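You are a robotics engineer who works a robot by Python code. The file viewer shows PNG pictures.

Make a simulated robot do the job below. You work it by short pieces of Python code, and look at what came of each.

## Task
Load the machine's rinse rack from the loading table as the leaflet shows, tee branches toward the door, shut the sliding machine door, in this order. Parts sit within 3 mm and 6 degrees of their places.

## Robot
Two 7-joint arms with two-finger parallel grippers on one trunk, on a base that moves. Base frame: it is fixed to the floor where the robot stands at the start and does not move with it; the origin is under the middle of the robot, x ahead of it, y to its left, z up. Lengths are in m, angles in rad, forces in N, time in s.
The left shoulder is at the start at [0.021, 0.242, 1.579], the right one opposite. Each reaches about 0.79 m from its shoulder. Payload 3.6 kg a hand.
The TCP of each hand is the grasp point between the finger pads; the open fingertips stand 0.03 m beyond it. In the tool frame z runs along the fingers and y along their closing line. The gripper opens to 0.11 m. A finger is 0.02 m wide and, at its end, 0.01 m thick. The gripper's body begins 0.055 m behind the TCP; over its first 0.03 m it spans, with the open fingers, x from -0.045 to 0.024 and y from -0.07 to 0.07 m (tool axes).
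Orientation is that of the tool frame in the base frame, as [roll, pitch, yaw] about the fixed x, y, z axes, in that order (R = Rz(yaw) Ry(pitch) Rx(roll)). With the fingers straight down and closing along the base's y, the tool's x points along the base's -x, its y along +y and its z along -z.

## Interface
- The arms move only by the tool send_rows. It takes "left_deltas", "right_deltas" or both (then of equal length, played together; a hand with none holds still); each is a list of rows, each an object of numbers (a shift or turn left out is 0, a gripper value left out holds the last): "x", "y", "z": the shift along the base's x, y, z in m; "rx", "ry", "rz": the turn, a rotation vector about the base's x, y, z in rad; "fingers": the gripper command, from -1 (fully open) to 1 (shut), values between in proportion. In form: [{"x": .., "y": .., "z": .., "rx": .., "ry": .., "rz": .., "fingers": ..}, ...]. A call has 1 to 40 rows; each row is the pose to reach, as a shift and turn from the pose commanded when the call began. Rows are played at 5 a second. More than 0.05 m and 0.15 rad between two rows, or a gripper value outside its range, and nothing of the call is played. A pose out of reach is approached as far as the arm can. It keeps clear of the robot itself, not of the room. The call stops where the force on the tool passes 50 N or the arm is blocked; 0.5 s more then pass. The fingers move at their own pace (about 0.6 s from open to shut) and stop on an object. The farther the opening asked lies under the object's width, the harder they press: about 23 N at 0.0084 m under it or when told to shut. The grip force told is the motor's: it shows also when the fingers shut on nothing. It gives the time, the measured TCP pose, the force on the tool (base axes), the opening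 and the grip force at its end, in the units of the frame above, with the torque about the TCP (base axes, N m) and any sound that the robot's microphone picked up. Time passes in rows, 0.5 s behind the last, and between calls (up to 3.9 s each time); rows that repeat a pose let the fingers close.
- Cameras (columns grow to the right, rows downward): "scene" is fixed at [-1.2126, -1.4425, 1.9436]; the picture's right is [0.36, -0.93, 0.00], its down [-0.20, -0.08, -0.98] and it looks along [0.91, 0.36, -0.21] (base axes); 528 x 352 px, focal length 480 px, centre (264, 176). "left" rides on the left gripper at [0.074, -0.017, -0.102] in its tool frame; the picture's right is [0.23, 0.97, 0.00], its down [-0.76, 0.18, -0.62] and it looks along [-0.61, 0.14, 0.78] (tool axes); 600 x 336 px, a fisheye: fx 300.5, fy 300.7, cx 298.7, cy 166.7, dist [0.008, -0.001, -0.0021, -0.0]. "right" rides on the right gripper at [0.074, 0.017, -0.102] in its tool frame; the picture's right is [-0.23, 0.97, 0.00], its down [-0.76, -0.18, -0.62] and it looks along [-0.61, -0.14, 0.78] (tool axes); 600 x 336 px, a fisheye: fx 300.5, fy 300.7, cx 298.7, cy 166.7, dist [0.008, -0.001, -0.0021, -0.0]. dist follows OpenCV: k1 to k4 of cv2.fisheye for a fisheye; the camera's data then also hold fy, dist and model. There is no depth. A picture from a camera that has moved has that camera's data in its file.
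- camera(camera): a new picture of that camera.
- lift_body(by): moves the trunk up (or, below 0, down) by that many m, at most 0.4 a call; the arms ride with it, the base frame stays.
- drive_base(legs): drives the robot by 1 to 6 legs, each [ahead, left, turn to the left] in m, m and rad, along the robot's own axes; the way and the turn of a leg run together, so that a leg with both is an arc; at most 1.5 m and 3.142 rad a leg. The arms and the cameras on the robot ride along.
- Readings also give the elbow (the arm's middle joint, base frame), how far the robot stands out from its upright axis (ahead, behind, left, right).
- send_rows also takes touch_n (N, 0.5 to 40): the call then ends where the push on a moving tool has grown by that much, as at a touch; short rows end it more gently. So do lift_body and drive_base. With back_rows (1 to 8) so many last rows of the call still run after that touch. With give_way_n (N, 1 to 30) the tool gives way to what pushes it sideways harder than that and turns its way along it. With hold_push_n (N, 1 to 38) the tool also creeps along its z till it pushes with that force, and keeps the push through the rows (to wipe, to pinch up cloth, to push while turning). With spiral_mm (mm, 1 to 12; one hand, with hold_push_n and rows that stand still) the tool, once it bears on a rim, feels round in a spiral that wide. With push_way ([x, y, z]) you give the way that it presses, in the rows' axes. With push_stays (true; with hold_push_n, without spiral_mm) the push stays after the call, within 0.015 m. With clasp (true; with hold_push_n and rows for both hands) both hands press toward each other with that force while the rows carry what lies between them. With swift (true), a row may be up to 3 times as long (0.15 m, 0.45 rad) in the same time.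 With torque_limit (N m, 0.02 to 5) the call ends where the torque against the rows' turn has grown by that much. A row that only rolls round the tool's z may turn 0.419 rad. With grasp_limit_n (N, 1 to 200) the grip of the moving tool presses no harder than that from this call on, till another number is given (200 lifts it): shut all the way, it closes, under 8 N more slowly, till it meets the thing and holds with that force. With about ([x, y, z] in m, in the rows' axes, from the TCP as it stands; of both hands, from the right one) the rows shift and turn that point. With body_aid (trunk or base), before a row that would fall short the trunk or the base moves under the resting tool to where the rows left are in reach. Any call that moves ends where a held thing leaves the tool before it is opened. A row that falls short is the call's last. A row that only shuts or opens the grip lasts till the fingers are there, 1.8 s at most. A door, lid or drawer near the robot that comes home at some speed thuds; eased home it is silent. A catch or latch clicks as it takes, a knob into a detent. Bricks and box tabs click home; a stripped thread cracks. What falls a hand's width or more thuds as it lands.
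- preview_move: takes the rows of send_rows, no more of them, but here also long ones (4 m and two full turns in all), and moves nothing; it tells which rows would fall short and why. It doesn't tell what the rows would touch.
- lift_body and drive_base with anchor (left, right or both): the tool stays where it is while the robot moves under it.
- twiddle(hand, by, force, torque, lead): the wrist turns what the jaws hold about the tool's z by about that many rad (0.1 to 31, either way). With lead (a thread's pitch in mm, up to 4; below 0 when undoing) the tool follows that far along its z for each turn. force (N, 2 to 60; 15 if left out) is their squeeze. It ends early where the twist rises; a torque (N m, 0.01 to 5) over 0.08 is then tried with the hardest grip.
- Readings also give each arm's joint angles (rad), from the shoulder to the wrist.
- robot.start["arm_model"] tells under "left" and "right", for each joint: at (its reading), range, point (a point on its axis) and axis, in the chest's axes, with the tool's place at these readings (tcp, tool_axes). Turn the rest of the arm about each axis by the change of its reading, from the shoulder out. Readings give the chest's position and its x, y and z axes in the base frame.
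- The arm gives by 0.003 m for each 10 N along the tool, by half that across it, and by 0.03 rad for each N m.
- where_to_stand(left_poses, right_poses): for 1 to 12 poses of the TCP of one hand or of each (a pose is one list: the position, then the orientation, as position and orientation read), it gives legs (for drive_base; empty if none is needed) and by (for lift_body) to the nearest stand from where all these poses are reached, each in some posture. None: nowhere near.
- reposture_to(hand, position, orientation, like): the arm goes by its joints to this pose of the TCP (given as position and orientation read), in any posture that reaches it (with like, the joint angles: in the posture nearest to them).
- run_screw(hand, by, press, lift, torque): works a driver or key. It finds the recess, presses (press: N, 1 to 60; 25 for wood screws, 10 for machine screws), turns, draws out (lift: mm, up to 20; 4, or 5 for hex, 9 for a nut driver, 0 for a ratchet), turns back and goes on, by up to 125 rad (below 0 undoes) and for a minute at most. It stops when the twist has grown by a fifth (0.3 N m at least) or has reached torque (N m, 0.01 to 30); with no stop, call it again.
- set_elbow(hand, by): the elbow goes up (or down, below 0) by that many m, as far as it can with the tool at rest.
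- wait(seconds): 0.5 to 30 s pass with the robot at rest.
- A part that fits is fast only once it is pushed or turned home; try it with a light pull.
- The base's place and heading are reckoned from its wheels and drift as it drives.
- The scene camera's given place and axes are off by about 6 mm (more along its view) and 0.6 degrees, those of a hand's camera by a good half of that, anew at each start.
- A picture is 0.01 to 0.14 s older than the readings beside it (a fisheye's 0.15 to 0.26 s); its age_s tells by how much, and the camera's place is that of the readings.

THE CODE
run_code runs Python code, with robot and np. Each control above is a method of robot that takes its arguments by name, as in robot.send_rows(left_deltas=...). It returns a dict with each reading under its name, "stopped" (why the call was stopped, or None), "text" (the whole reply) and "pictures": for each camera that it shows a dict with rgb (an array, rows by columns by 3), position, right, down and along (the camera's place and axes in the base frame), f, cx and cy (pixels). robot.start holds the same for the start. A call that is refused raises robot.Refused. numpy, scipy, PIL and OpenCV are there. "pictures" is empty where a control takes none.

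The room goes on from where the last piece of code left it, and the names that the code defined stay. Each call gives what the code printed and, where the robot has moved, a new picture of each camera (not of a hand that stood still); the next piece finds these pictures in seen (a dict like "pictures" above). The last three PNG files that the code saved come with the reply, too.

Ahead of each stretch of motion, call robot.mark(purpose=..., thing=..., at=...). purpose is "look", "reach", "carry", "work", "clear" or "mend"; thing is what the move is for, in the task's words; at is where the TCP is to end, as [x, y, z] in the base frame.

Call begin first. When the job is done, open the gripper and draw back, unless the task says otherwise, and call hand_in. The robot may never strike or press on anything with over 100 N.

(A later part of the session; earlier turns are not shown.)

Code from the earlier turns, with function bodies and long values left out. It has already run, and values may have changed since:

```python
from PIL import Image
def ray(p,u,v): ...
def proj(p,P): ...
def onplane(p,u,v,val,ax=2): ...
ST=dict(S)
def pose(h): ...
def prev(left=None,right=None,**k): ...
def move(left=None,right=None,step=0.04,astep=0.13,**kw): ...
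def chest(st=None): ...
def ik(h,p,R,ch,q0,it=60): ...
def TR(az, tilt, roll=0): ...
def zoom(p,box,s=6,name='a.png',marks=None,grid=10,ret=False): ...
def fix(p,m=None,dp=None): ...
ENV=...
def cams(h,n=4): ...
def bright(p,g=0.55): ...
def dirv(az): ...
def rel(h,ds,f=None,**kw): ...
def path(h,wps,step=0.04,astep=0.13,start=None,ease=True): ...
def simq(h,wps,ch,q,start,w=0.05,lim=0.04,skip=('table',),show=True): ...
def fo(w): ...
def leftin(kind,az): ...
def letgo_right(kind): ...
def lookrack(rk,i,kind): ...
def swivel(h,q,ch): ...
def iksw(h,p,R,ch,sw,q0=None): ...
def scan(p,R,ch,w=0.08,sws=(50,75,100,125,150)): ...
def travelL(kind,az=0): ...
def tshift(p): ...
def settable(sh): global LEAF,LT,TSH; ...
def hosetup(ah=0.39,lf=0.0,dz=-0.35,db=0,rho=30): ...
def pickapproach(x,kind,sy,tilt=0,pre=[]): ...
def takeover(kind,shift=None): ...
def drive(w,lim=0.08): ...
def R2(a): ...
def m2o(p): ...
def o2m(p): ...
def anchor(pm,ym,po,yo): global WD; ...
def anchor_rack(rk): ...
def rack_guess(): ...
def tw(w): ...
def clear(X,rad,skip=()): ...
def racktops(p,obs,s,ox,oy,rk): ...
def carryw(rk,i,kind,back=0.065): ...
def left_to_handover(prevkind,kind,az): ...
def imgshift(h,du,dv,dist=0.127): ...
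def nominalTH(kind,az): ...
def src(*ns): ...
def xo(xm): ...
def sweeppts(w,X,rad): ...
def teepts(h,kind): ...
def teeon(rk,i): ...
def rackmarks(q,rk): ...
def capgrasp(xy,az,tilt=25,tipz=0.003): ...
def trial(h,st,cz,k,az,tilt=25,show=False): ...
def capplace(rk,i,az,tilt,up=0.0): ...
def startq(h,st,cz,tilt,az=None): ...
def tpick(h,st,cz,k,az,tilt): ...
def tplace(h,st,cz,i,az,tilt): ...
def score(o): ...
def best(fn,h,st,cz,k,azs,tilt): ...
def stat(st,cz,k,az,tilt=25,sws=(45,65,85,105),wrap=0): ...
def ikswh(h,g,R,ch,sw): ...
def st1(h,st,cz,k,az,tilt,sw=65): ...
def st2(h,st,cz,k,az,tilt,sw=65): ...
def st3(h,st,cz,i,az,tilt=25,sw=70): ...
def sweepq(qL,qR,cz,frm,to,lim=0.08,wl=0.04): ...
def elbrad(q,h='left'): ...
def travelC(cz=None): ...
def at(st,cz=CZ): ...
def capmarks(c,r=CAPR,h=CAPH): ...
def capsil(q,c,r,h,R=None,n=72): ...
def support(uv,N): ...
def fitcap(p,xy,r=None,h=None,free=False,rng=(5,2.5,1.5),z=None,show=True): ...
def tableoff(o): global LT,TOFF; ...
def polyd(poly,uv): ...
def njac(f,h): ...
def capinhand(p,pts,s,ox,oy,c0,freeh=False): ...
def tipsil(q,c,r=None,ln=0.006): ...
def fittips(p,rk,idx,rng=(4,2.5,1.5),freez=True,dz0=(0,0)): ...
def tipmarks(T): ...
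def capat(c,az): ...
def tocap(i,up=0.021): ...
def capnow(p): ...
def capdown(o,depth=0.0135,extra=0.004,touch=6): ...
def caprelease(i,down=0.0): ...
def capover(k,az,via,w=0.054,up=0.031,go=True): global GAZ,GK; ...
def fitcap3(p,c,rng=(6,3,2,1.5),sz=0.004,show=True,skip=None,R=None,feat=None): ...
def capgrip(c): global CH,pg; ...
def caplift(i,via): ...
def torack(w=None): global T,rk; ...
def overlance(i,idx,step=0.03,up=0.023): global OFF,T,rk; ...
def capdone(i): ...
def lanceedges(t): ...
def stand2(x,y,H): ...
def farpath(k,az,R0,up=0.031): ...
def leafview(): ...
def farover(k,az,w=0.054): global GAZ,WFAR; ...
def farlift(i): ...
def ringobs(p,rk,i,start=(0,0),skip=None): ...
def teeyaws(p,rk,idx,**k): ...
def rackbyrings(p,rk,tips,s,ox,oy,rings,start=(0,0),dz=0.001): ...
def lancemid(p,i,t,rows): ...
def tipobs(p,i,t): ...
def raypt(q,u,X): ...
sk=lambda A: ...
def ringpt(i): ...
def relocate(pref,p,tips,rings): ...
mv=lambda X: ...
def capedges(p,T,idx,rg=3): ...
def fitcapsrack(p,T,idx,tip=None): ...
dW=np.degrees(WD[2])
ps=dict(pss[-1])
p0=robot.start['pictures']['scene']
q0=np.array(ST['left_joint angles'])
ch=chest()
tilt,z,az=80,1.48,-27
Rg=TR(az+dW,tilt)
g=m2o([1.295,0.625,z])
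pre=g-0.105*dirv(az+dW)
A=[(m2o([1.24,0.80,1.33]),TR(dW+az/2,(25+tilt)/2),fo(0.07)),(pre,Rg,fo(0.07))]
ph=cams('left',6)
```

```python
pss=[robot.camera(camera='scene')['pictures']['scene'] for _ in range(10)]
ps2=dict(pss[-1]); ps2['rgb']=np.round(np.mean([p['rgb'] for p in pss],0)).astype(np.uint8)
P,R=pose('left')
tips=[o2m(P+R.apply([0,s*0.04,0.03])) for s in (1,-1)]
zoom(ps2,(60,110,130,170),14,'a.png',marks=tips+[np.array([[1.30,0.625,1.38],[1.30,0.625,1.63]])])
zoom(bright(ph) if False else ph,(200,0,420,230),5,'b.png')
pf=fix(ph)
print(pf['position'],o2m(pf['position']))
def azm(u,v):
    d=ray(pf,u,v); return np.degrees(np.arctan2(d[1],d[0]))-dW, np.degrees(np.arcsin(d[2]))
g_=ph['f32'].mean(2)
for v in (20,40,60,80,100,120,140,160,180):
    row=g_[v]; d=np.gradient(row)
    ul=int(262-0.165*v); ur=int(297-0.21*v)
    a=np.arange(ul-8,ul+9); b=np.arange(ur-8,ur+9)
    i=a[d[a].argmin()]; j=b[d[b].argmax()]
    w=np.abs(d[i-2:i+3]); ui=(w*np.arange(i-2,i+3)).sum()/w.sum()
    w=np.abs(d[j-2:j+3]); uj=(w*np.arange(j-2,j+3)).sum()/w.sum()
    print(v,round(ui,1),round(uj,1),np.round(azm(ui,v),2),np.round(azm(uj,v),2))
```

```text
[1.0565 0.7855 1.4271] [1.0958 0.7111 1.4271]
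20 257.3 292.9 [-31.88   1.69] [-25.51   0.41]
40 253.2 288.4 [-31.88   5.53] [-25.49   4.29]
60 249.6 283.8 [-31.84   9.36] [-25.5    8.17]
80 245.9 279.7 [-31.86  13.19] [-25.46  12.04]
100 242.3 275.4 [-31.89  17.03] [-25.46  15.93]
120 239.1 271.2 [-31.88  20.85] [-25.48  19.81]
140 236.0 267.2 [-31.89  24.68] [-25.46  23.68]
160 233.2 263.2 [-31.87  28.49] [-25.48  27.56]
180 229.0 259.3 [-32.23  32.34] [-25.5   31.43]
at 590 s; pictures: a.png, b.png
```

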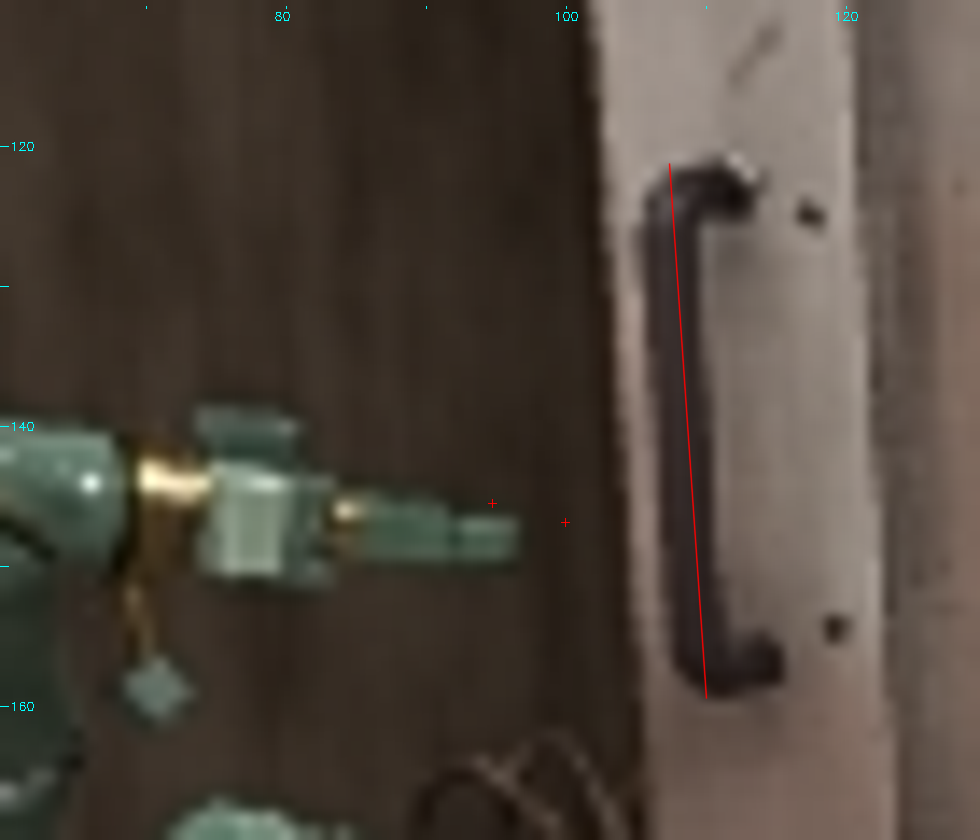

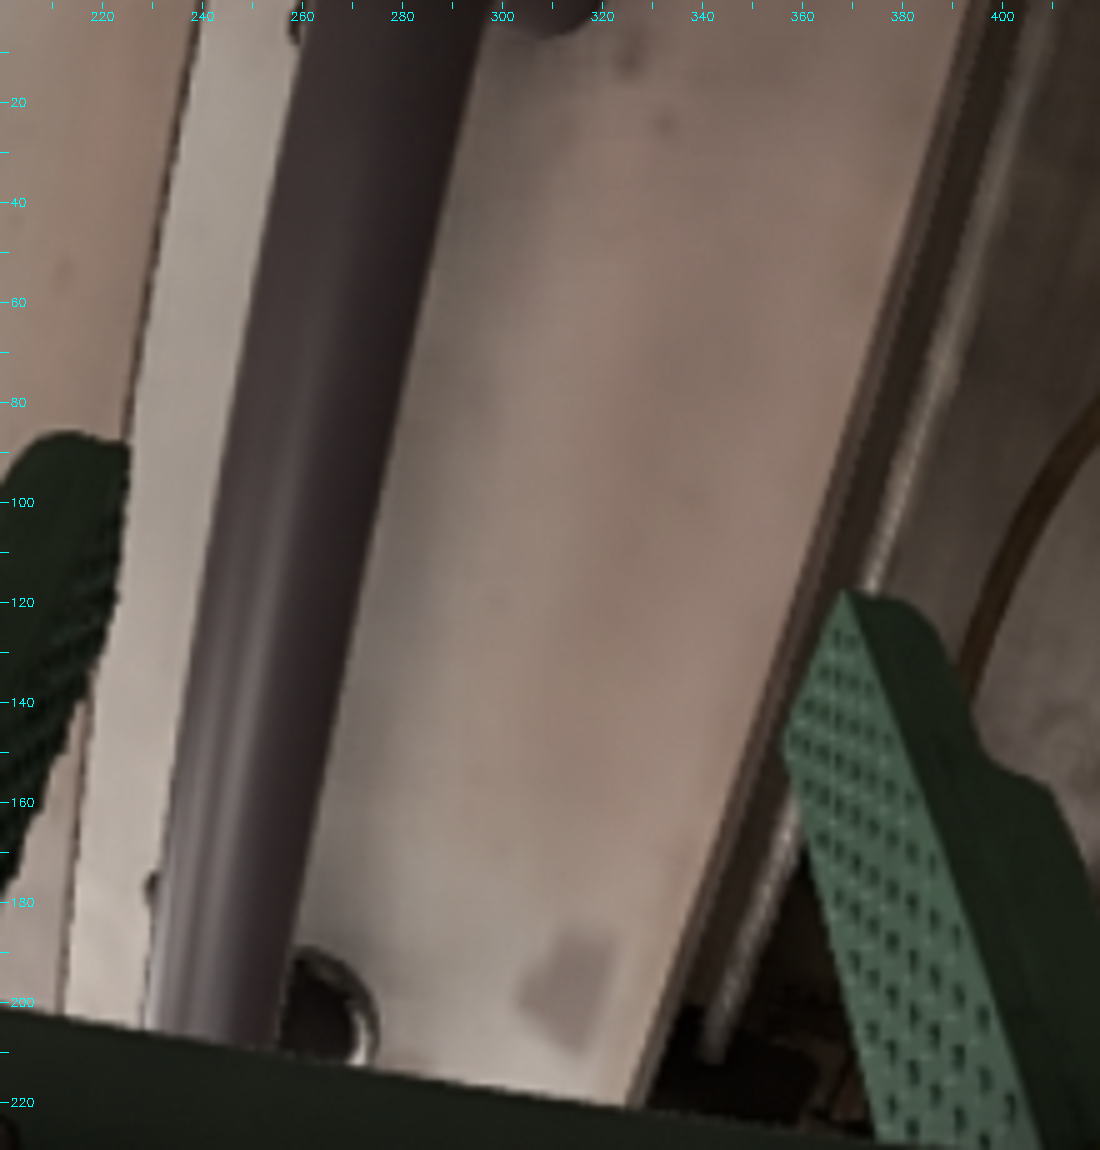

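```python
P,R=pose('left')
# fingertip (right finger, outer end) in scene
for s in (1,-1):
    for xx in (-0.01,0.01):
        print(s,xx,proj(ps2,o2m(P+R.apply([xx,s*0.04,0.03]))), proj(ps2,o2m(P+R.apply([xx,s*0.045,0.03]))))
gs=np.mean([p['rgb'] for p in pss],0).mean(2)
np.set_printoptions(linewidth=200)
print(np.round(gs[145:151,90:101]))
print(np.round(gs[[130,135,140,145,150],102:116]))
C=o2m(pf['position'])
for D in (0.21,0.22,0.23,0.24,0.25,0.26):
    B=C+D*dirv(-28.68); B[2]=1.5
    print(D,B,proj(ps2,B),'diam',2*D*np.sin(np.radians(3.2)))
print('feet',azm(260,205),azm(308,-10),'door edge',azm(388,20),azm(365,100),azm(329,210),azm(397,20),azm(370,100))
for u,v in ((111.5,123),(113.5,157)):
    print(onplane(ps2,u+3.5,v-1,1.37,0))
```

```text
1 -0.01 [ 94.8434 143.9258] [ 94.5262 143.8426]
1 0.01 [ 94.5389 147.0004] [ 94.2222 146.9137]
-1 -0.01 [100.0223 145.2835] [100.3526 145.37  ]
-1 0.01 [ 99.7088 148.4162] [100.0385 148.5064]
[[ 52.  40.  32.  34.  37.  38.  37.  36.  31.  32.  35.]
 [ 75.  75.  37.  39.  42.  41.  40.  34.  32.  31.  33.]
 [ 82.  83.  71. 102. 104.  94.  79.  37.  32.  30.  33.]
 [ 77.  75.  54.  76.  76.  78.  65.  34.  32.  30.  33.]
 [ 81.  80.  67.  76.  78.  79.  59.  36.  32.  30.  33.]
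 [ 45.  47.  40.  43.  40.  38.  32.  35.  33.  30.  33.]]
[[ 29.  59. 131. 123.  50.  52.  46.  41. 100.  95.  98. 103. 108. 117.]
 [ 33.  34. 114. 138.  73.  50.  48.  40.  85. 109. 107. 115. 117. 122.]
 [ 34.  26.  71. 121. 100.  46.  47.  41.  56. 106. 101. 106. 117. 121.]
 [ 38.  29.  39. 118. 114.  43.  45.  41.  39. 103. 103. 106. 109. 118.]
 [ 37.  32.  33.  96. 117.  62.  40.  41.  38.  84.  92.  94. 103. 108.]]
0.21 [1.2801 0.6103 1.5   ] [108.5415 141.7675] diam 0.023445032097128796
0.22 [1.2889 0.6055 1.5   ] [110.0433 141.6249] diam 0.024561462196992075
0.23 [1.2976 0.6007 1.5   ] [111.539 141.483] diam 0.02567789229685535
0.24 [1.3064 0.5959 1.5   ] [113.0287 141.3416] diam 0.026794322396718626
0.25 [1.3152 0.5911 1.5   ] [114.5124 141.2008] diam 0.0279107524965819
0.26 [1.3239 0.5863 1.5   ] [115.9901 141.0606] diam 0.029027182596445177
feet (np.float64(-24.27988767935964), np.float64(36.07148405949527)) (np.float64(-24.09947436514071), np.float64(-5.747393479482691)) door edge (np.float64(-8.716266340960345), np.float64(-4.157024056066608)) (np.float64(-8.605839933396307), np.float64(11.581101777712915)) (np.float64(-8.546750212131643), np.float64(33.54856342733746)) (np.float64(-7.14761965210945), np.float64(-4.662299108465828)) (np.float64(-7.690677085984259), np.float64(11.286693899707261))
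[1.37   0.6212 1.6181]
[1.37   0.6232 1.3914]
at 590 s; pictures: none, as the robot has not moved
```

```python
B=np.array([1.2995,0.5997,1.48])
q0=np.array(ST['left_joint angles']); ch=chest()
for az in (-27,-20,-14,-8):
    Rg=TR(az+dW,82)
    g=m2o(B)-0.010*dirv(az+dW); v=g-0.05*dirv(az+dW); e=g+0.50*dirv(90+dW)
    print('==',az)
    q,st,_,_=simq('left',[(v,Rg),(g,Rg)],ch,q0,None,w=0.055,lim=0.06,skip=('table','handle'))
    q,st,_,_=simq('left',[(e,Rg)],ch,q,st,w=0.026,lim=0.08,skip=('table','handle'))
    prev(left=[(v,Rg),(g,Rg),(e,Rg)],step=0.03)
```

```text
== -27
left n 6 err 0.0001 q [ 1.41  0.64 -0.7   1.94  0.92 -1.96  1.45] elb [1.12 0.97 1.3 ] jm 3 0.3 q6max -1.96 {'door': (0.005, 21, 5)}
left n 15 err 0.0003 q [ 1.57  2.3  -0.98  1.86  2.24 -0.78 -0.03] elb [0.79 1.29 1.36] jm 1 0.25 q6max -0.51 {'door': (0.012, 21, 0), 'wallL': (0.073, 21, 14), 'ctrl': (0.055, 37, 13), 'jamb': (0.038, 21, 14)}
every row is in reach
== -20
left n 6 err 0.0001 q [ 1.5   0.63 -0.82  1.9   0.93 -2.1   1.62] elb [1.12 0.96 1.32] jm 3 0.32 q6max -2.1 {'door': (0.009, 21, 5)}
left n 15 err 0.0003 q [ 1.5   2.35 -0.96  1.95  1.97 -0.68  0.23] elb [0.78 1.29 1.37] jm 1 0.22 q6max -0.61 {'door': (0.013, 21, 0), 'wallL': (0.073, 21, 14), 'ctrl': (0.059, 22, 14), 'jamb': (0.038, 21, 14)}
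every row is in reach
== -14
left n 6 err 0.0002 q [ 1.57  0.61 -0.94  1.86  0.97 -2.23  1.78] elb [1.12 0.96 1.34] jm 5 0.25 q6max -2.23 {'door': (0.012, 21, 5)}
left n 15 err 0.0003 q [ 1.55  2.32 -0.95  2.02  1.7  -0.76  0.53] elb [0.79 1.29 1.37] jm 3 0.2 q6max -0.76 {'door': (0.015, 21, 0), 'wallL': (0.073, 21, 14), 'ctrl': (0.058, 21, 14), 'jamb': (0.039, 21, 14)}
every row is in reach
== -8
left n 7 err 0.0002 q [ 1.65  0.59 -1.06  1.81  1.05 -2.36  1.96] elb [1.12 0.95 1.36] jm 5 0.06 q6max -2.36 {'door': (0.015, 21, 6)}
left n 15 err 0.0002 q [ 1.67  2.25 -0.96  2.08  1.51 -0.97  0.78] elb [0.81 1.29 1.34] jm 3 0.19 q6max -0.97 {'door': (0.017, 21, 0), 'wallL': (0.074, 21, 14), 'ctrl': (0.057, 21, 14), 'jamb': (0.041, 21, 14)}
every row is in reach
at 590 s; pictures: scene
```

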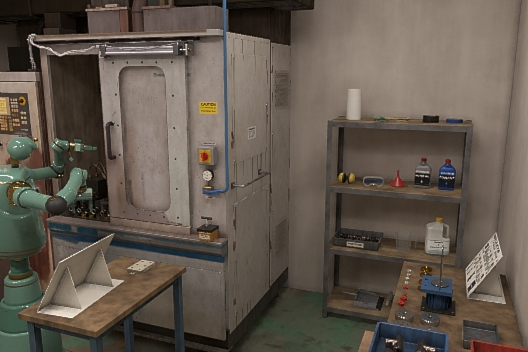

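```python
def jp(az,tilt,ch,q,z=1.48,az2=None,show=True,n=25):
    Bz=np.array([B[0],B[1],z]); out=[]
    for i,(p,R,f) in enumerate(path('left',[(m2o(Bz)-0.01*dirv(az+dW),TR(az+dW,tilt))],step=0.02)):
        q,e,pts=ik('left',p,R,ch,q)
    for s in np.linspace(0,0.5,n+1):
        a=az if az2 is None else az+(az2-az)*s/0.5
        p=m2o(Bz+[0,s,0])-0.01*dirv(a+dW)
        qn,e,pts=ik('left',p,TR(a+dW,tilt),ch,q)
        out.append(np.abs(qn-q).max()); q=qn
        if show: print(round(s,2),np.round(q,2),'dq',round(out[-1],2),'elb',np.round(o2m(pts[3]),2),'wr',np.round(o2m(pts[5]),2),round(e,4))
    if show: print('sh',o2m(pts[1]))
    return max(out),sum(out)
print(jp(-20,82,ch,q0))
for tilt in (70,82,90):
  for az,az2 in ((-27,None),(-20,None),(-14,None),(-27,0),(-27,15)):
    print(tilt,az,az2,np.round(jp(az,tilt,ch,q0,az2=az2,show=False),2))
```

```text
0.0 [ 1.46  0.6  -0.78  1.9   0.91 -2.12  1.59] dq 0.0 elb [1.17 0.88 1.32] wr [1.11 0.67 1.51] 0.0001
0.02 [ 1.45  0.65 -0.75  1.96  0.95 -2.13  1.59] dq 0.06 elb [1.17 0.89 1.31] wr [1.11 0.69 1.51] 0.0
0.04 [ 1.43  0.71 -0.71  2.01  0.99 -2.14  1.59] dq 0.05 elb [1.18 0.91 1.31] wr [1.11 0.71 1.51] 0.0
0.06 [ 1.41  0.76 -0.68  2.06  1.03 -2.15  1.59] dq 0.06 elb [1.18 0.93 1.31] wr [1.11 0.73 1.51] 0.0
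0.08 [ 1.39  0.82 -0.64  2.1   1.07 -2.14  1.59] dq 0.06 elb [1.18 0.95 1.31] wr [1.11 0.75 1.51] 0.0
0.1 [ 1.37  0.88 -0.6   2.14  1.11 -2.13  1.58] dq 0.06 elb [1.17 0.97 1.31] wr [1.11 0.77 1.51] 0.0
0.12 [ 1.34  0.95 -0.56  2.18  1.15 -2.11  1.57] dq 0.07 elb [1.17 0.99 1.31] wr [1.11 0.79 1.51] 0.0
0.14 [ 1.32  1.02 -0.52  2.21  1.18 -2.07  1.55] dq 0.07 elb [1.16 1.01 1.31] wr [1.11 0.81 1.51] 0.0
0.16 [ 1.29  1.09 -0.48  2.23  1.22 -2.03  1.53] dq 0.08 elb [1.16 1.03 1.31] wr [1.11 0.83 1.51] 0.0
0.18 [ 1.24  1.17 -0.43  2.25  1.24 -1.96  1.51] dq 0.08 elb [1.15 1.06 1.31] wr [1.11 0.85 1.51] 0.0001
0.2 [ 1.19  1.27 -0.37  2.27  1.27 -1.88  1.49] dq 0.09 elb [1.13 1.08 1.32] wr [1.11 0.87 1.51] 0.0001
0.22 [ 1.11  1.38 -0.31  2.28  1.28 -1.77  1.46] dq 0.12 elb [1.11 1.11 1.33] wr [1.11 0.89 1.51] 0.0002
0.24 [ 1.01  1.56 -0.26  2.29  1.28 -1.58  1.45] dq 0.19 elb [1.08 1.15 1.35] wr [1.11 0.91 1.51] 0.0001
0.26 [ 0.99  1.79 -0.33  2.29  1.25 -1.32  1.46] dq 0.26 elb [1.04 1.18 1.39] wr [1.11 0.93 1.51] 0.0
0.28 [ 1.07  1.9  -0.45  2.29  1.24 -1.18  1.42] dq 0.14 elb [1.01 1.2  1.4 ] wr [1.11 0.95 1.51] 0.0001
0.3 [ 1.14  1.99 -0.55  2.28  1.25 -1.07  1.36] dq 0.11 elb [0.98 1.21 1.41] wr [1.11 0.97 1.51] 0.0
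0.32 [ 1.2   2.06 -0.62  2.27  1.27 -0.98  1.29] dq 0.09 elb [0.96 1.21 1.41] wr [1.11 0.99 1.51] 0.0
0.34 [ 1.24  2.12 -0.68  2.25  1.3  -0.89  1.2 ] dq 0.08 elb [0.94 1.22 1.41] wr [1.11 1.01 1.51] 0.0
0.36 [ 1.28  2.17 -0.74  2.23  1.34 -0.81  1.11] dq 0.1 elb [0.92 1.22 1.41] wr [1.11 1.03 1.51] 0.0
0.38 [ 1.31  2.22 -0.78  2.2   1.39 -0.74  1.  ] dq 0.11 elb [0.91 1.23 1.41] wr [1.11 1.05 1.51] 0.0001
0.4 [ 1.33  2.27 -0.82  2.17  1.47 -0.68  0.88] dq 0.12 elb [0.9  1.23 1.41] wr [1.11 1.07 1.51] 0.0001
0.42 [ 1.35  2.3  -0.86  2.13  1.56 -0.63  0.74] dq 0.13 elb [0.88 1.23 1.4 ] wr [1.11 1.09 1.51] 0.0001
0.44 [ 1.37  2.33 -0.89  2.09  1.66 -0.61  0.6 ] dq 0.14 elb [0.87 1.23 1.4 ] wr [1.11 1.11 1.51] 0.0001
0.46 [ 1.41  2.34 -0.92  2.05  1.78 -0.61  0.46] dq 0.14 elb [0.87 1.23 1.39] wr [1.11 1.13 1.51] 0.0001
0.48 [ 1.46  2.35 -0.94  2.    1.88 -0.64  0.33] dq 0.13 elb [0.87 1.24 1.38] wr [1.11 1.15 1.51] 0.0
0.5 [ 1.51  2.34 -0.96  1.95  1.97 -0.69  0.23] dq 0.11 elb [0.87 1.24 1.37] wr [1.11 1.17 1.51] 0.0
sh [0.8642 0.9252 1.3373]
(np.float64(0.25581559466429393), np.float64(2.6402112204680046))
70 -27 None [0.17 1.9 ]
70 -20 None [0.19 1.93]
70 -14 None [0.18 1.95]
70 -27 0 [0.26 1.87]
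70 -27 15 [0.23 1.71]
82 -27 None [0.33 2.78]
82 -20 None [0.26 2.64]
82 -14 None [0.22 2.49]
82 -27 0 [0.25 1.86]
82 -27 15 [0.23 1.71]
90 -27 None [0.19 2.87]
90 -20 None [0.25 2.73]
90 -14 None [0.15 2.45]
90 -27 0 [0.17 1.86]
90 -27 15 [0.17 1.65]
at 590 s; pictures: none, as the robot has not moved
```

```python
az=-20; Rg=TR(az+dW,82)
g=m2o(B)-0.011*dirv(az+dW); v=g-0.052*dirv(az+dW)
robot.mark(purpose='reach',thing='sliding machine door handle',at=[float(x) for x in g])
r=move(left=[(v,Rg,fo(0.062),0.022),(g,Rg,fo(0.058),0.016)],astep=0.07)
ph2=cams('left',6); pf2=fix(ph2)
Image.fromarray(ph2['rgb']).resize((1200,672),Image.BICUBIC).save('a.png')
print(o2m(pose('left')[0]),o2m(g))
```

```text
t 592.1 stopped: None base [0.6276, 0.7912, -0.607] chest [0.6428, 0.7818, 1.3417]
  left [1.2563, 0.6946, 1.4779] [3.097, 1.434, 2.834] F [-0.4, 0.2, 1.6] M [-0.02, -0.01, -0.01] open 0.0582 0.0 q [1.445, 0.651, -0.777, 1.916, 0.902, -2.065, 1.576] elb [1.1067, 0.9649, 1.316]
  | left joints allow a turn about the tool's z of: [5.061, -2.793]
[1.2873 0.6037 1.4779] [1.2892 0.6035 1.48  ]
at 592 s; pictures: scene, left, a.png
```

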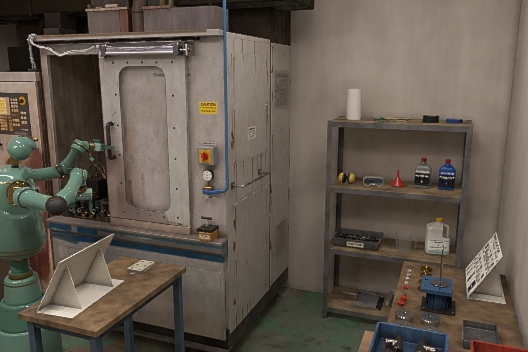

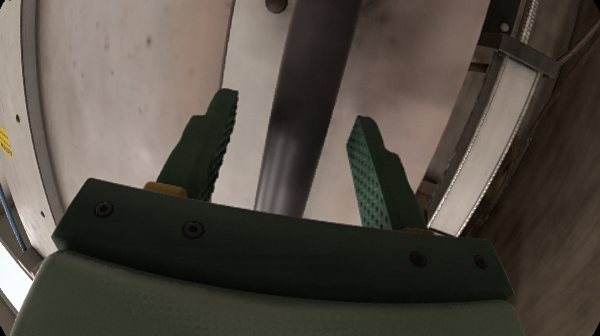

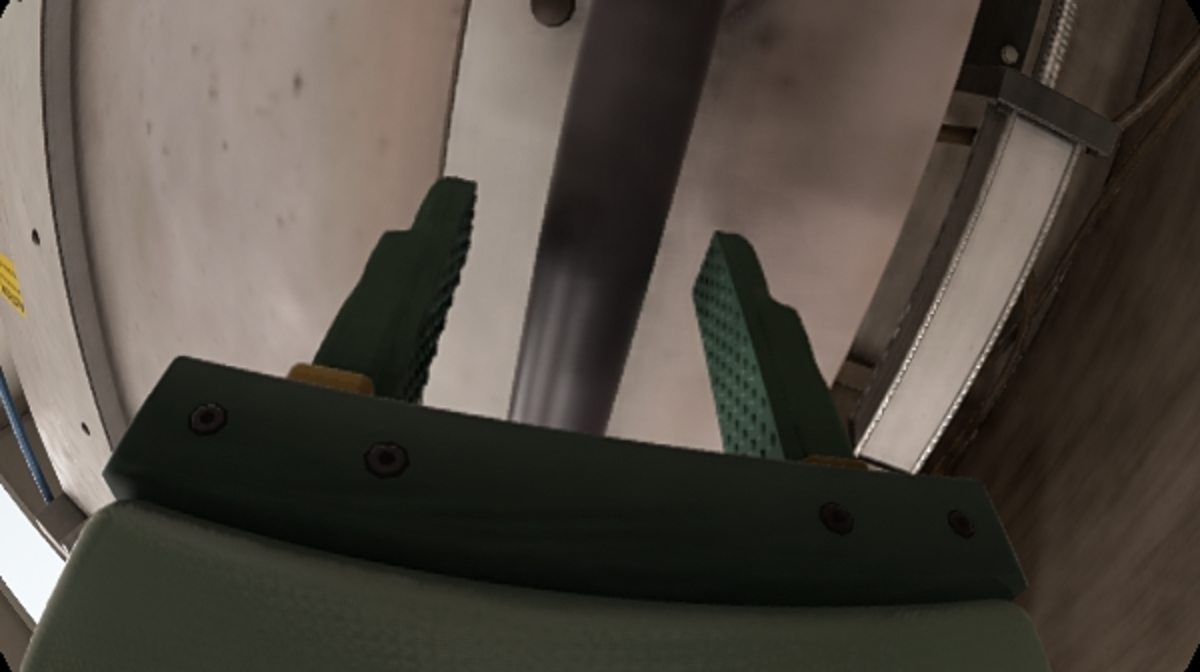

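```python
def azm2(p,u,v):
    d=ray(p,u,v); return np.degrees(np.arctan2(d[1],d[0]))-dW
g_=ph2['f32'].mean(2); LL=[];RR=[]
for v in (20,40,60,80,100,120,140,160):
    row=g_[v]; d=np.gradient(row)
    ul=int(295-0.205*v); ur=int(363-0.29*v)
    a=np.arange(ul-8,ul+9); b=np.arange(ur-8,ur+9)
    i=a[d[a].argmin()]; j=b[d[b].argmax()]
    w=np.abs(d[i-2:i+3]); ui=(w*np.arange(i-2,i+3)).sum()/w.sum()
    w=np.abs(d[j-2:j+3]); uj=(w*np.arange(j-2,j+3)).sum()/w.sum()
    LL.append(azm2(pf2,ui,v)); RR.append(azm2(pf2,uj,v))
print(np.round(LL,2),np.round(RR,2))
a2=(np.median(LL)+np.median(RR))/2; w2=np.median(RR)-np.median(LL)
C1=o2m(pf['position']);C2=o2m(pf2['position'])
t=np.linalg.solve(np.c_[dirv(-28.68)[:2],-dirv(a2)[:2]],(C2-C1)[:2]); print('tri',t,C1+t[0]*dirv(-28.68),2*t[0]*np.sin(np.radians(3.2)),2*t[1]*np.sin(np.radians(w2/2)))
# by width ratio
best=None
for D in np.arange(0.2,0.27,0.001):
    Bx=C1+D*dirv(-28.68); d2=np.linalg.norm((Bx-C2)[:2]); e=abs(D*np.sin(np.radians(3.2))-d2*np.sin(np.radians(w2/2)))
    if best is None or e<best[0]: best=(e,D,Bx,2*D*np.sin(np.radians(3.2)))
print(best)
P,R=pose('left')
for Bx in (best[2],C1+t[0]*dirv(-28.68)):
    Bx=Bx.copy();Bx[2]=P[2]; print('bar in tool',R.inv().apply(m2o(Bx)-P))
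# door edge by triangulation
e1=-8.62; e2=np.mean([azm2(pf2,u/2,v/2) for u,v in ((975,20),(935,150),(868,310))]); 
t=np.linalg.solve(np.c_[dirv(e1)[:2],-dirv(e2)[:2]],(C2-C1)[:2]); print('edge',e2,C1+t[0]*dirv(e1))
```

```text
[-19.12 -19.14 -19.19 -19.19 -19.19 -19.24 -19.24 -19.19] [-7.33 -7.29 -7.28 -7.28 -7.18 -7.18 -7.19 -7.28]
tri [0.2337 0.1259] [1.3009 0.5989 1.4271] 0.02609494457965604 0.026126233508609466
(np.float64(1.68493663615394e-05), np.float64(0.23300000000000004), array([1.3003, 0.5993, 1.4271]), np.float64(0.026012821326814338))
bar in tool [-0.0019  0.0003  0.0136]
bar in tool [-0.002   0.0002  0.0143]
edge 14.809903191303574 [1.3487 0.6728 1.4271]
at 592 s; pictures: none, as the robot has not moved
```

```python
d=dirv(az+dW)
r=rel('left',[0.004*d,0.006*d,0.006*d,0.006*d],f=1.0,grasp_limit_n=200)
print(r['text'][:900])
```

```text
t 593.1 stopped: None base [0.6274, 0.7912, -0.607] chest [0.641, 0.7825, 1.3477]
  left [1.2588, 0.6942, 1.4776] [3.112, 1.431, 2.848] F [-7.7, 3.3, -0.5] M [-0.13, 0.0, -0.01] open 0.0271 23.1 q [1.44, 0.66, -0.792, 1.904, 0.885, -2.033, 1.574] elb [1.1079, 0.9664, 1.3173]
  | left joints allow a turn about the tool's z of: [5.061, -2.793]
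clock: 593.1
left_position: [1.2588, 0.6942, 1.4776]
left_orientation: [3.112, 1.431, 2.848]
left_ft_force: [-7.7, 3.3, -0.5]
left_mean force: [-8.6, 2.33, -1.04]
left_moment: [-0.13, 0.0, -0.01]
left_opening: 0.0271
left_grip_force: 23.1
left_joint angles: [1.44, 0.66, -0.792, 1.904, 0.885, -2.033, 1.574]
left_elbow: [1.1079, 0.9664, 1.3173]
right_position: [0.7632, 0.4144, 1.2338]
right_orientation: [3.135, 0.262, -2.431]
right_ft_force: [-0.4, 0.6, 0.1]
right_mean force: [-0.41, 0.21, -0.13]
right_moment: [-0.01, 0.0, 0.02]
right_opening: 0.0764
right_grip_force: 0.0
right_joint angles: [1.45, 1.185, -1.101, 2.327, 2.421, -1.932, 0.466]
right_elbow: [0.4776, 0.2616, 1.3343]
left joints allow a turn about the tool's z of: [5.061, -2.793]
trunk travel left (down, up): [-0.455, 0.308]
robot x, y, heading: [0.6274, 0.7912, -0.607]
stands out: [0.611, 0.319, 0.493, 0.591]
chest position: [
at 593 s; pictures: scene, left
```

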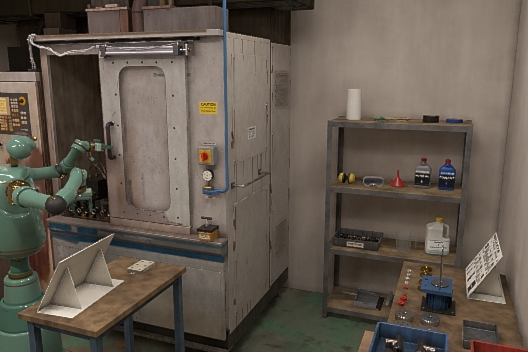

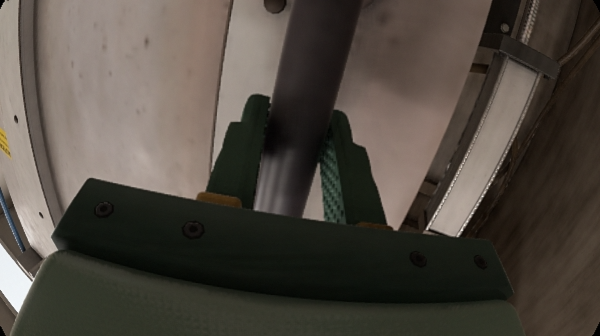

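```python
u=dirv(90+dW); nrm=dirv(dW)
steps=[0.004,0.009,0.015,0.02]+[0.023]*15+[0.018,0.013,0.008,0.005]
S=np.cumsum(steps); print(S[-1])
ds=[s*u-0.003*min(1,s/0.09)*nrm for s in S]
Pg=pose('left')[0].copy()
robot.mark(purpose='work',thing='sliding machine door',at=[float(x) for x in Pg+0.47*u])
r=rel('left',ds,give_way_n=10)
print(r['stopped'],o2m(pose('left')[0]),(pose('left')[0]-Pg)@u,(pose('left')[0]-Pg)@nrm)
print([l for l in r['text'].split('\n') if 'heard' in l or 'stopped' in l or 'gave' in l or 'short' in l])
ph3=cams('left',6); pf3=fix(ph3)
Image.fromarray(ph3['rgb']).resize((1200,672),Image.BICUBIC).save('a.png')
pss=[robot.camera(camera='scene')['pictures']['scene'] for _ in range(8)]
ps3=dict(pss[-1]); ps3['rgb']=np.round(np.mean([p['rgb'] for p in pss],0)).astype(np.uint8)
zoom(ps3,(0,20,220,250),5,'b.png')
```

```text
0.4370000000000001
t 598.2 stopped: None base [0.6275, 0.7911, -0.607] chest [0.6415, 0.7787, 1.3478]
  left [1.2201, 1.114, 1.4791] [3.135, 1.429, 2.837] F [-6.6, -20.8, 0.1] M [-0.03, 0.03, -0.42] open 0.0271 22.9 q [1.293, 2.349, -0.935, 2.073, 1.686, -0.464, 0.515] elb [0.7784, 1.2725, 1.4253]
  | left joints allow a turn about the tool's z of: [3.491, -3.316]
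None [1.2866 1.0246 1.4791] 0.42156797877583674 -0.0031889294215638173
[]
at 598 s; pictures: scene, right, left, a.png, b.png
```

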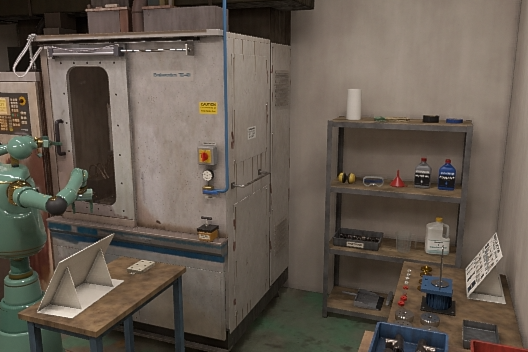

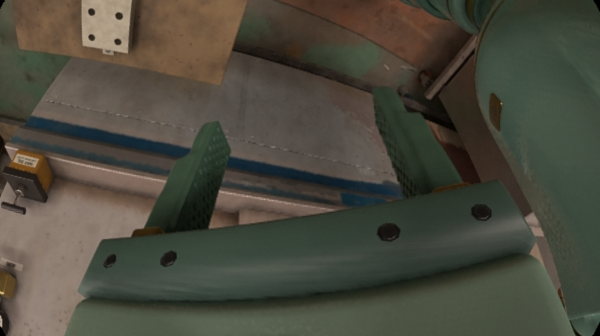

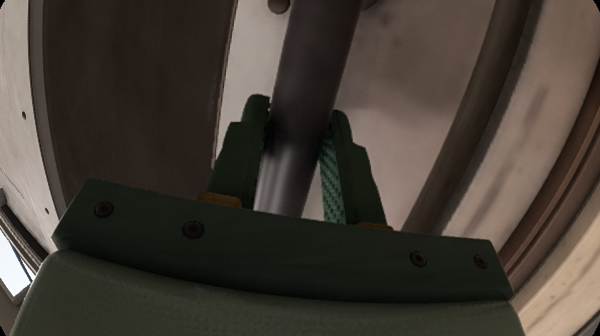

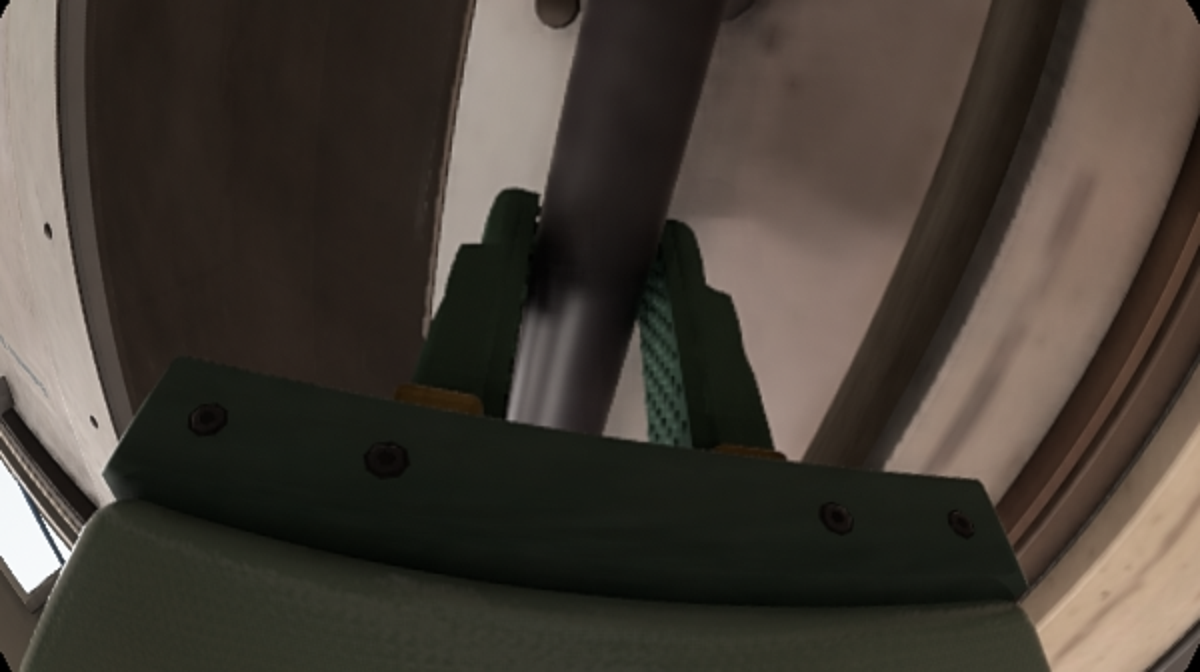

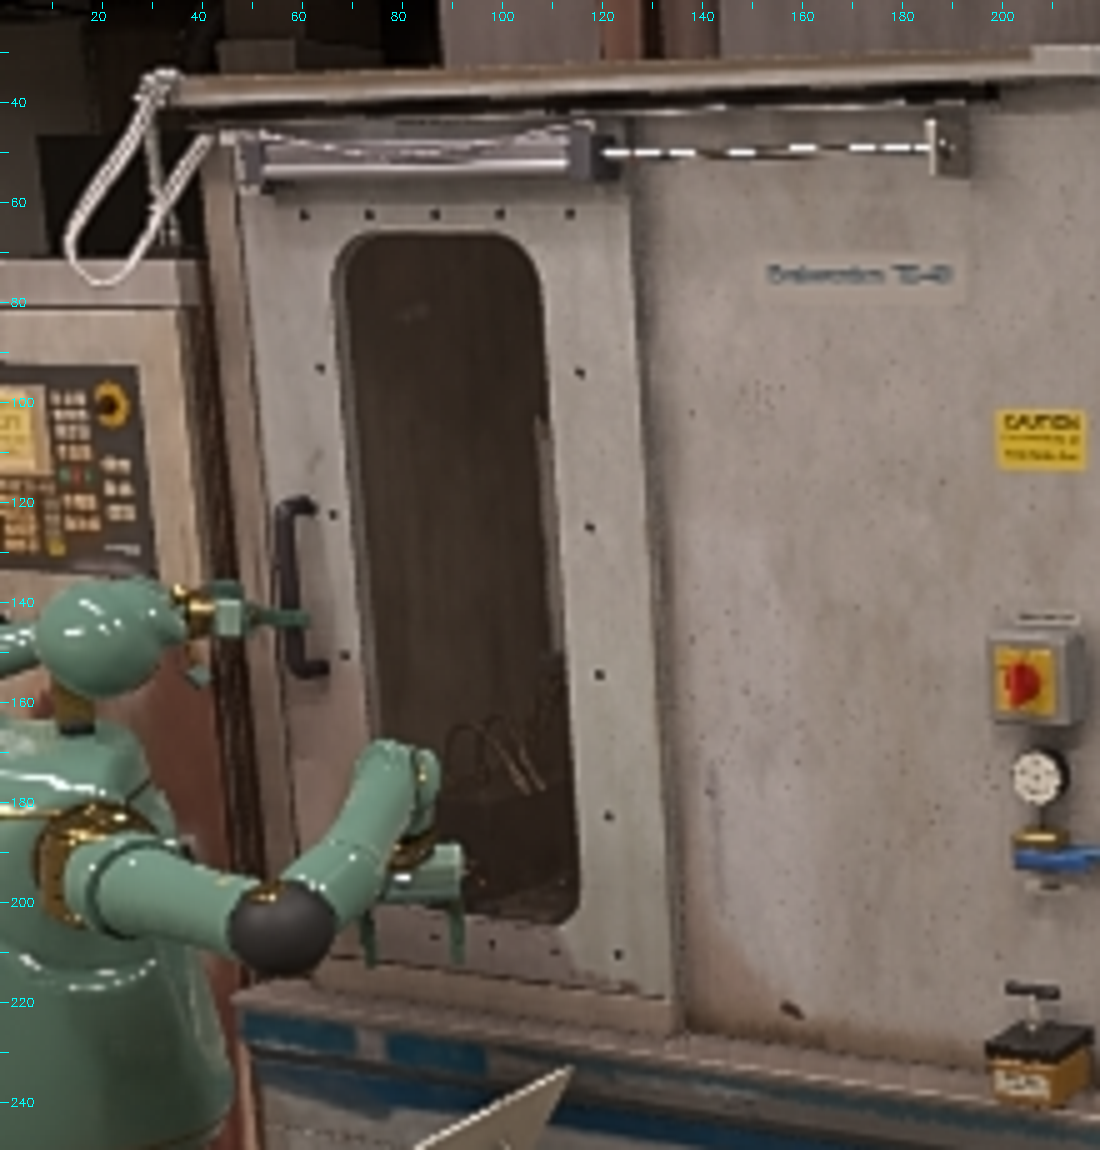

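```python
ds=[0.004*(i+1)*u for i in range(25)]
r=rel('left',ds,touch_n=13)
print(r['stopped'],o2m(pose('left')[0]),(pose('left')[0]-Pg)@u,(pose('left')[0]-Pg)@nrm)
print([l for l in r['text'].split('\n') if 'heard' in l or 'stopped' in l or 'gave' in l or 'short' in l])
ph4=cams('left',6); pf4=fix(ph4)
Image.fromarray(ph4['rgb']).resize((1200,672),Image.BICUBIC).save('a.png')
pss=[robot.camera(camera='scene')['pictures']['scene'] for _ in range(8)]
ps4=dict(pss[-1]); ps4['rgb']=np.round(np.mean([p['rgb'] for p in pss],0)).astype(np.uint8)
zoom(ps4,(0,20,220,250),5,'b.png')
```

```text
t 601.8 stopped: stopped in row 15 (left hand): the force on the tool changed by as much as was asked; the commanded pose now lies on the row's line, as far along as the tool got base [0.6277, 0.7914, -0.607] chest [0.6408, 0.7787, 1.347]
  left [1.2166, 1.163, 1.4795] [-3.139, 1.434, 2.833] F [-2.9, -13.9, 1.3] M [0.02, 0.11, -0.02] open 0.0271 22.8 q [1.473, 2.33, -1.012, 1.953, 2.005, -0.6, 0.154] elb [0.7724, 1.2833, 1.3863]
  | left joints allow a turn about the tool's z of: [3.316, -3.665]
  | heard: thud
  | stopped in row 15 (left hand): the force on the tool changed by as much as was asked; the commanded pose now lies on the row's line, as far along as the tool got
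stopped in row 15 (left hand): the force on the tool changed by as much as was asked; the commanded pose now lies on the row's line, as far along as the tool got [1.2872 1.0738 1.4795] 0.47068863344966594 -0.002547614822933257
['heard: thud', "stopped in row 15 (left hand): the force on the tool changed by as much as was asked; the commanded pose now lies on the row's line, as far along as the tool got"]
at 602 s; pictures: scene, left, a.png, b.png
```

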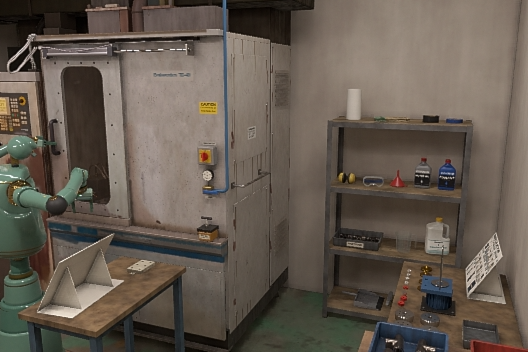

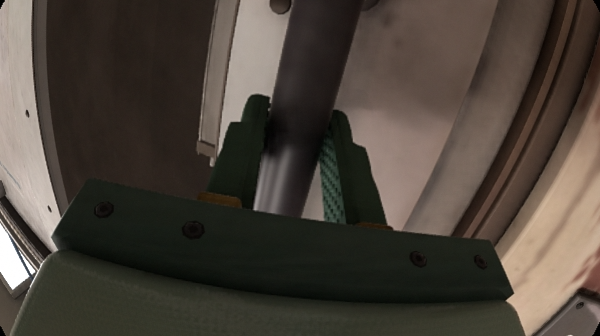

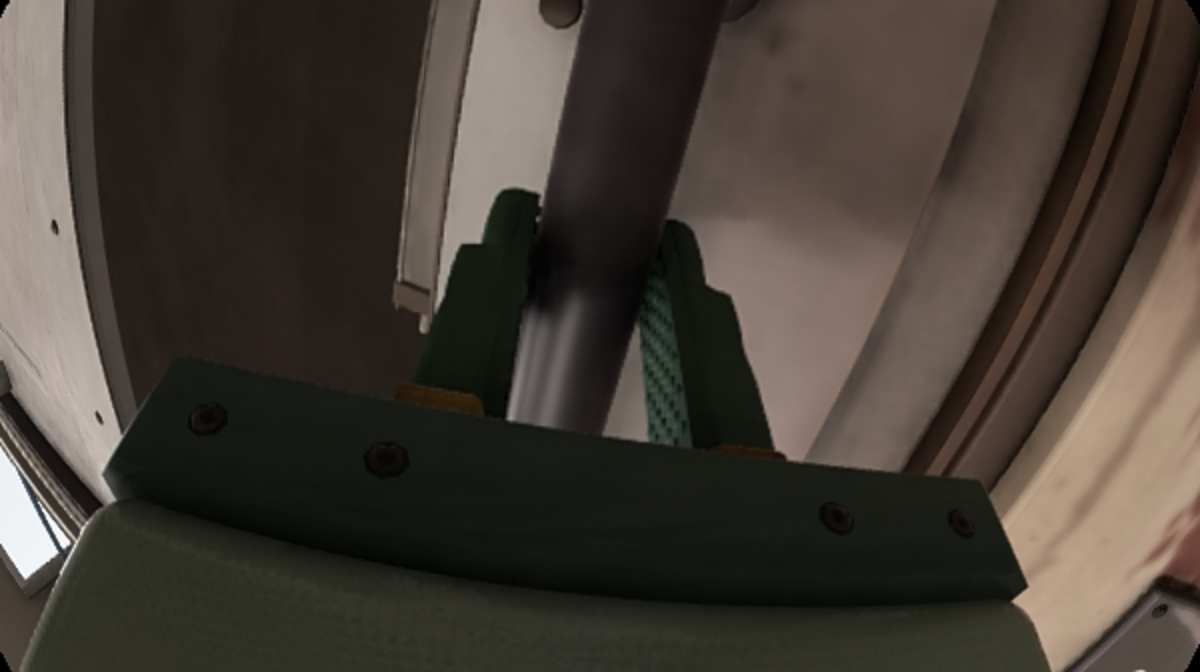

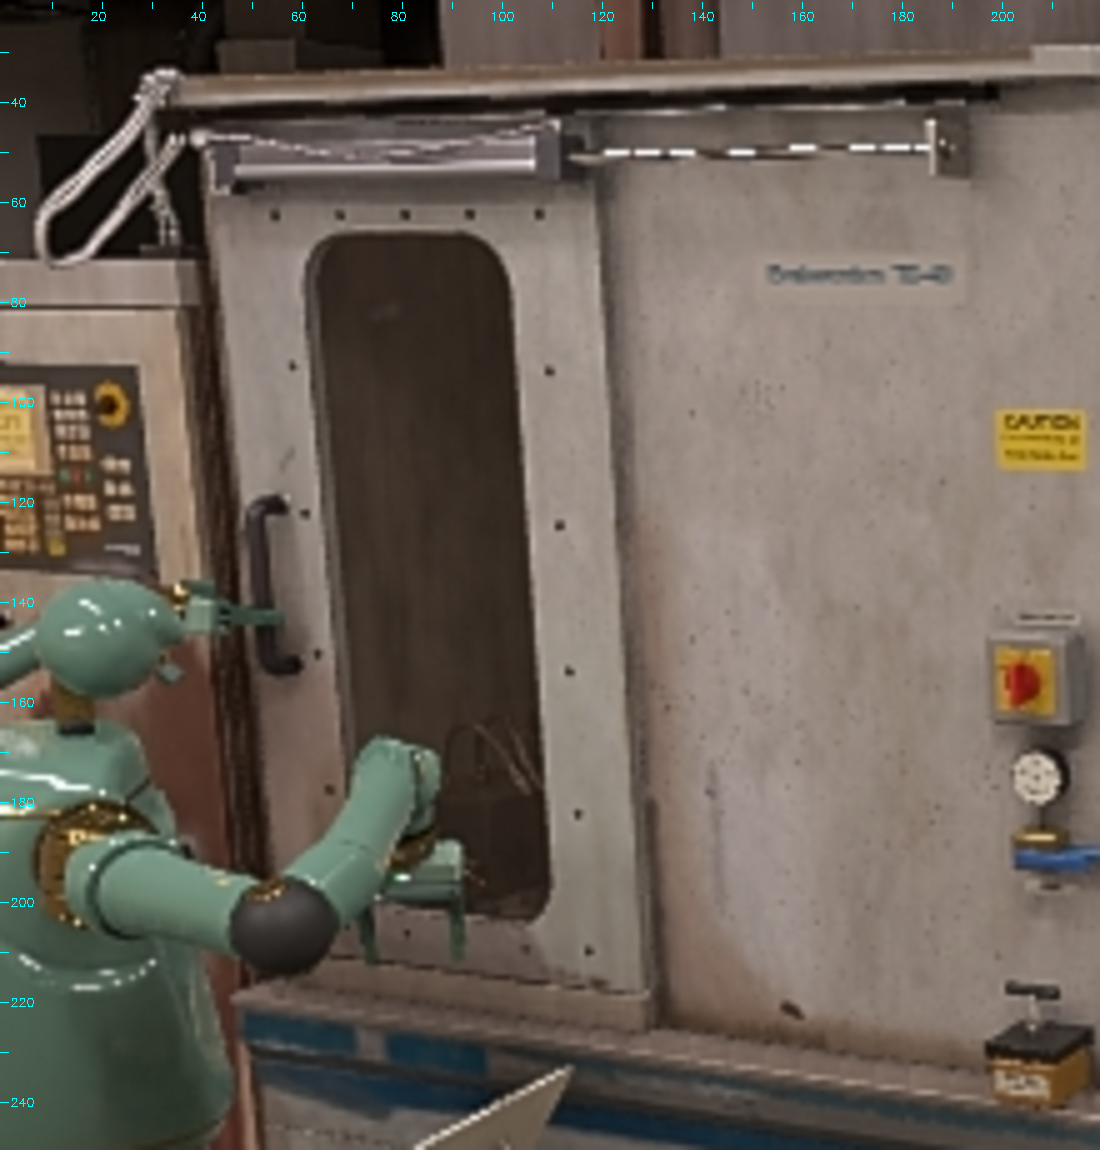

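```python
q0=np.array(ST['left_joint angles']); ch=chest()
ENV['door']=(np.array([1.345,0.5,0.93]),np.array([1.4,1.145,2.1])); ENV['handle']=(np.array([1.285,1.055,1.37]),np.array([1.35,1.087,1.64]))
P,R=pose('left'); d=dirv(az+dW)
print(onplane(ps4,90+3.8,203-1,1.347,0),onplane(ps4,110+3.8,180-1,1.347,0),onplane(ps4,69+3.8,170-1,1.347,0))
for (e,a,t) in [([1.22,0.92,1.30],-5,30),([1.22,0.95,1.28],-10,25),([1.23,0.92,1.33],-10,35),([1.21,0.95,1.25],-10,30)]:
    W=[(P-0.075*d,R,None,0.025),(m2o(e),TR(a+dW,t))]
    print(e,a,t)
    q,st,_,_=simq('left',W[:1],ch,q0,None,w=0.06,lim=0.05,skip=('table','handle'))
    q,st,_,_=simq('left',W[1:],ch,q,st,w=0.06,lim=0.08)
    prev(left=W)
```

```text
[1.347  0.8272 1.0588] [1.347  0.6436 1.2372] [1.347  0.9878 1.2802]
[1.22, 0.92, 1.3] -5 30
left n 5 err 0.0003 q [ 1.66  2.52 -0.97  2.11  2.15 -0.79  0.15] elb [0.72 1.28 1.35] jm 1 0.05 q6max -0.62 {'door': (0.03, 21, 0)}
left n 10 err 0.0003 q [ 0.51  2.37 -0.44  2.33  2.   -1.1   1.43] elb [0.88 1.2  1.55] jm 1 0.05 q6max -0.84 {'handle': (0.022, 21, 1)}
every row is in reach
[1.22, 0.95, 1.28] -10 25
left n 5 err 0.0003 q [ 1.66  2.52 -0.97  2.11  2.15 -0.79  0.15] elb [0.72 1.28 1.35] jm 1 0.05 q6max -0.62 {'door': (0.03, 21, 0)}
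left n 10 err 0.0003 q [ 0.63  2.32 -0.61  2.29  2.07 -1.13  1.18] elb [0.87 1.23 1.52] jm 1 0.05 q6max -0.86 {'handle': (0.022, 21, 1)}
every row is in reach
[1.23, 0.92, 1.33] -10 35
left n 5 err 0.0003 q [ 1.66  2.52 -0.97  2.11  2.15 -0.79  0.15] elb [0.72 1.28 1.35] jm 1 0.05 q6max -0.62 {'door': (0.03, 21, 0)}
left n 9 err 0.0003 q [ 0.57  2.41 -0.45  2.31  2.01 -1.03  1.27] elb [0.86 1.21 1.55] jm 1 0.05 q6max -0.82 {'door': (0.079, 21, 0), 'handle': (0.019, 21, 1)}
every row is in reach
[1.21, 0.95, 1.25] -10 30
left n 5 err 0.0003 q [ 1.66  2.52 -0.97  2.11  2.15 -0.79  0.15] elb [0.72 1.28 1.35] jm 1 0.05 q6max -0.62 {'door': (0.03, 21, 0)}
left n 10 err 0.0003 q [ 0.81  2.23 -0.78  2.42  1.8  -1.15  1.36] elb [0.87 1.25 1.48] jm 1 0.05 q6max -0.86 {'handle': (0.024, 21, 1)}
every row is in reach
at 602 s; pictures: scene
```

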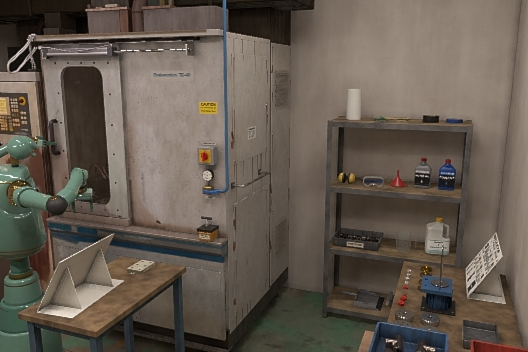

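```python
P,R=pose('left')
e=m2o([1.22,0.86,1.29])
W=[(P,R,fo(0.062)),(P,R,fo(0.062)),(P-0.008*d,R,fo(0.062)),(P-0.05*d,R,None,0.022),(m2o([1.205,1.07,1.46]),TR(-17+dW,76),None,0.03),(e,TR(2+dW,28),fo(0.075))]
q,st,_,_=simq('left',W[:4],ch,q0,None,w=0.06,lim=0.05,skip=('table','handle'))
q,st,_,best=simq('left',W[4:],ch,q,st,w=0.07,lim=0.08)
pv=prev(left=W,step=0.035,astep=0.11)
if 'every row is in reach' in pv['text'] and min(v[0] for v in best.values())>0.005:
    robot.mark(purpose='clear',thing='sliding machine door',at=[float(x) for x in e])
    r=move(left=W,step=0.035,astep=0.11)
    ph5=cams('left',8); pf5=fix(ph5)
    im=np.clip((ph5['f32']/255)**0.7*255*1.15,0,255).astype(np.uint8)
    Image.fromarray(im).resize((1500,840),Image.BICUBIC).save('a.png')
    pss=[robot.camera(camera='scene')['pictures']['scene'] for _ in range(8)]
    ps5=dict(pss[-1]); ps5['rgb']=np.round(np.mean([p['rgb'] for p in pss],0)).astype(np.uint8)
    zoom(ps5,(0,20,220,250),5,'b.png')
```

```text
left n 7 err 0.0002 q [ 1.56  2.48 -0.98  2.08  2.11 -0.68  0.14] elb [0.74 1.28 1.37] jm 1 0.08 q6max -0.58 {'door': (0.009, 21, 0), 'jamb': (0.041, 21, 0)}
left n 11 err 0.0003 q [ 0.18  2.34 -0.1   2.3   2.02 -1.22  1.8 ] elb [0.94 1.16 1.56] jm 1 0.05 q6max -0.76 {'door': (0.074, 21, 0), 'handle': (0.024, 21, 0)}
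every row is in reach
t 607.3 stopped: None base [0.6276, 0.7912, -0.607] chest [0.6409, 0.7819, 1.3481]
  left [1.1678, 0.9508, 1.2868] [3.132, 0.483, -3.021] F [-0.4, 0.2, -0.8] M [-0.03, 0.01, -0.03] open 0.0748 0.0 q [0.237, 2.044, -0.042, 2.276, 2.011, -1.573, 1.908] elb [0.9533, 1.1985, 1.4895]
  | left joints allow a turn about the tool's z of: [5.061, -1.396]
at 607 s; pictures: scene, right, left, a.png, b.png
```

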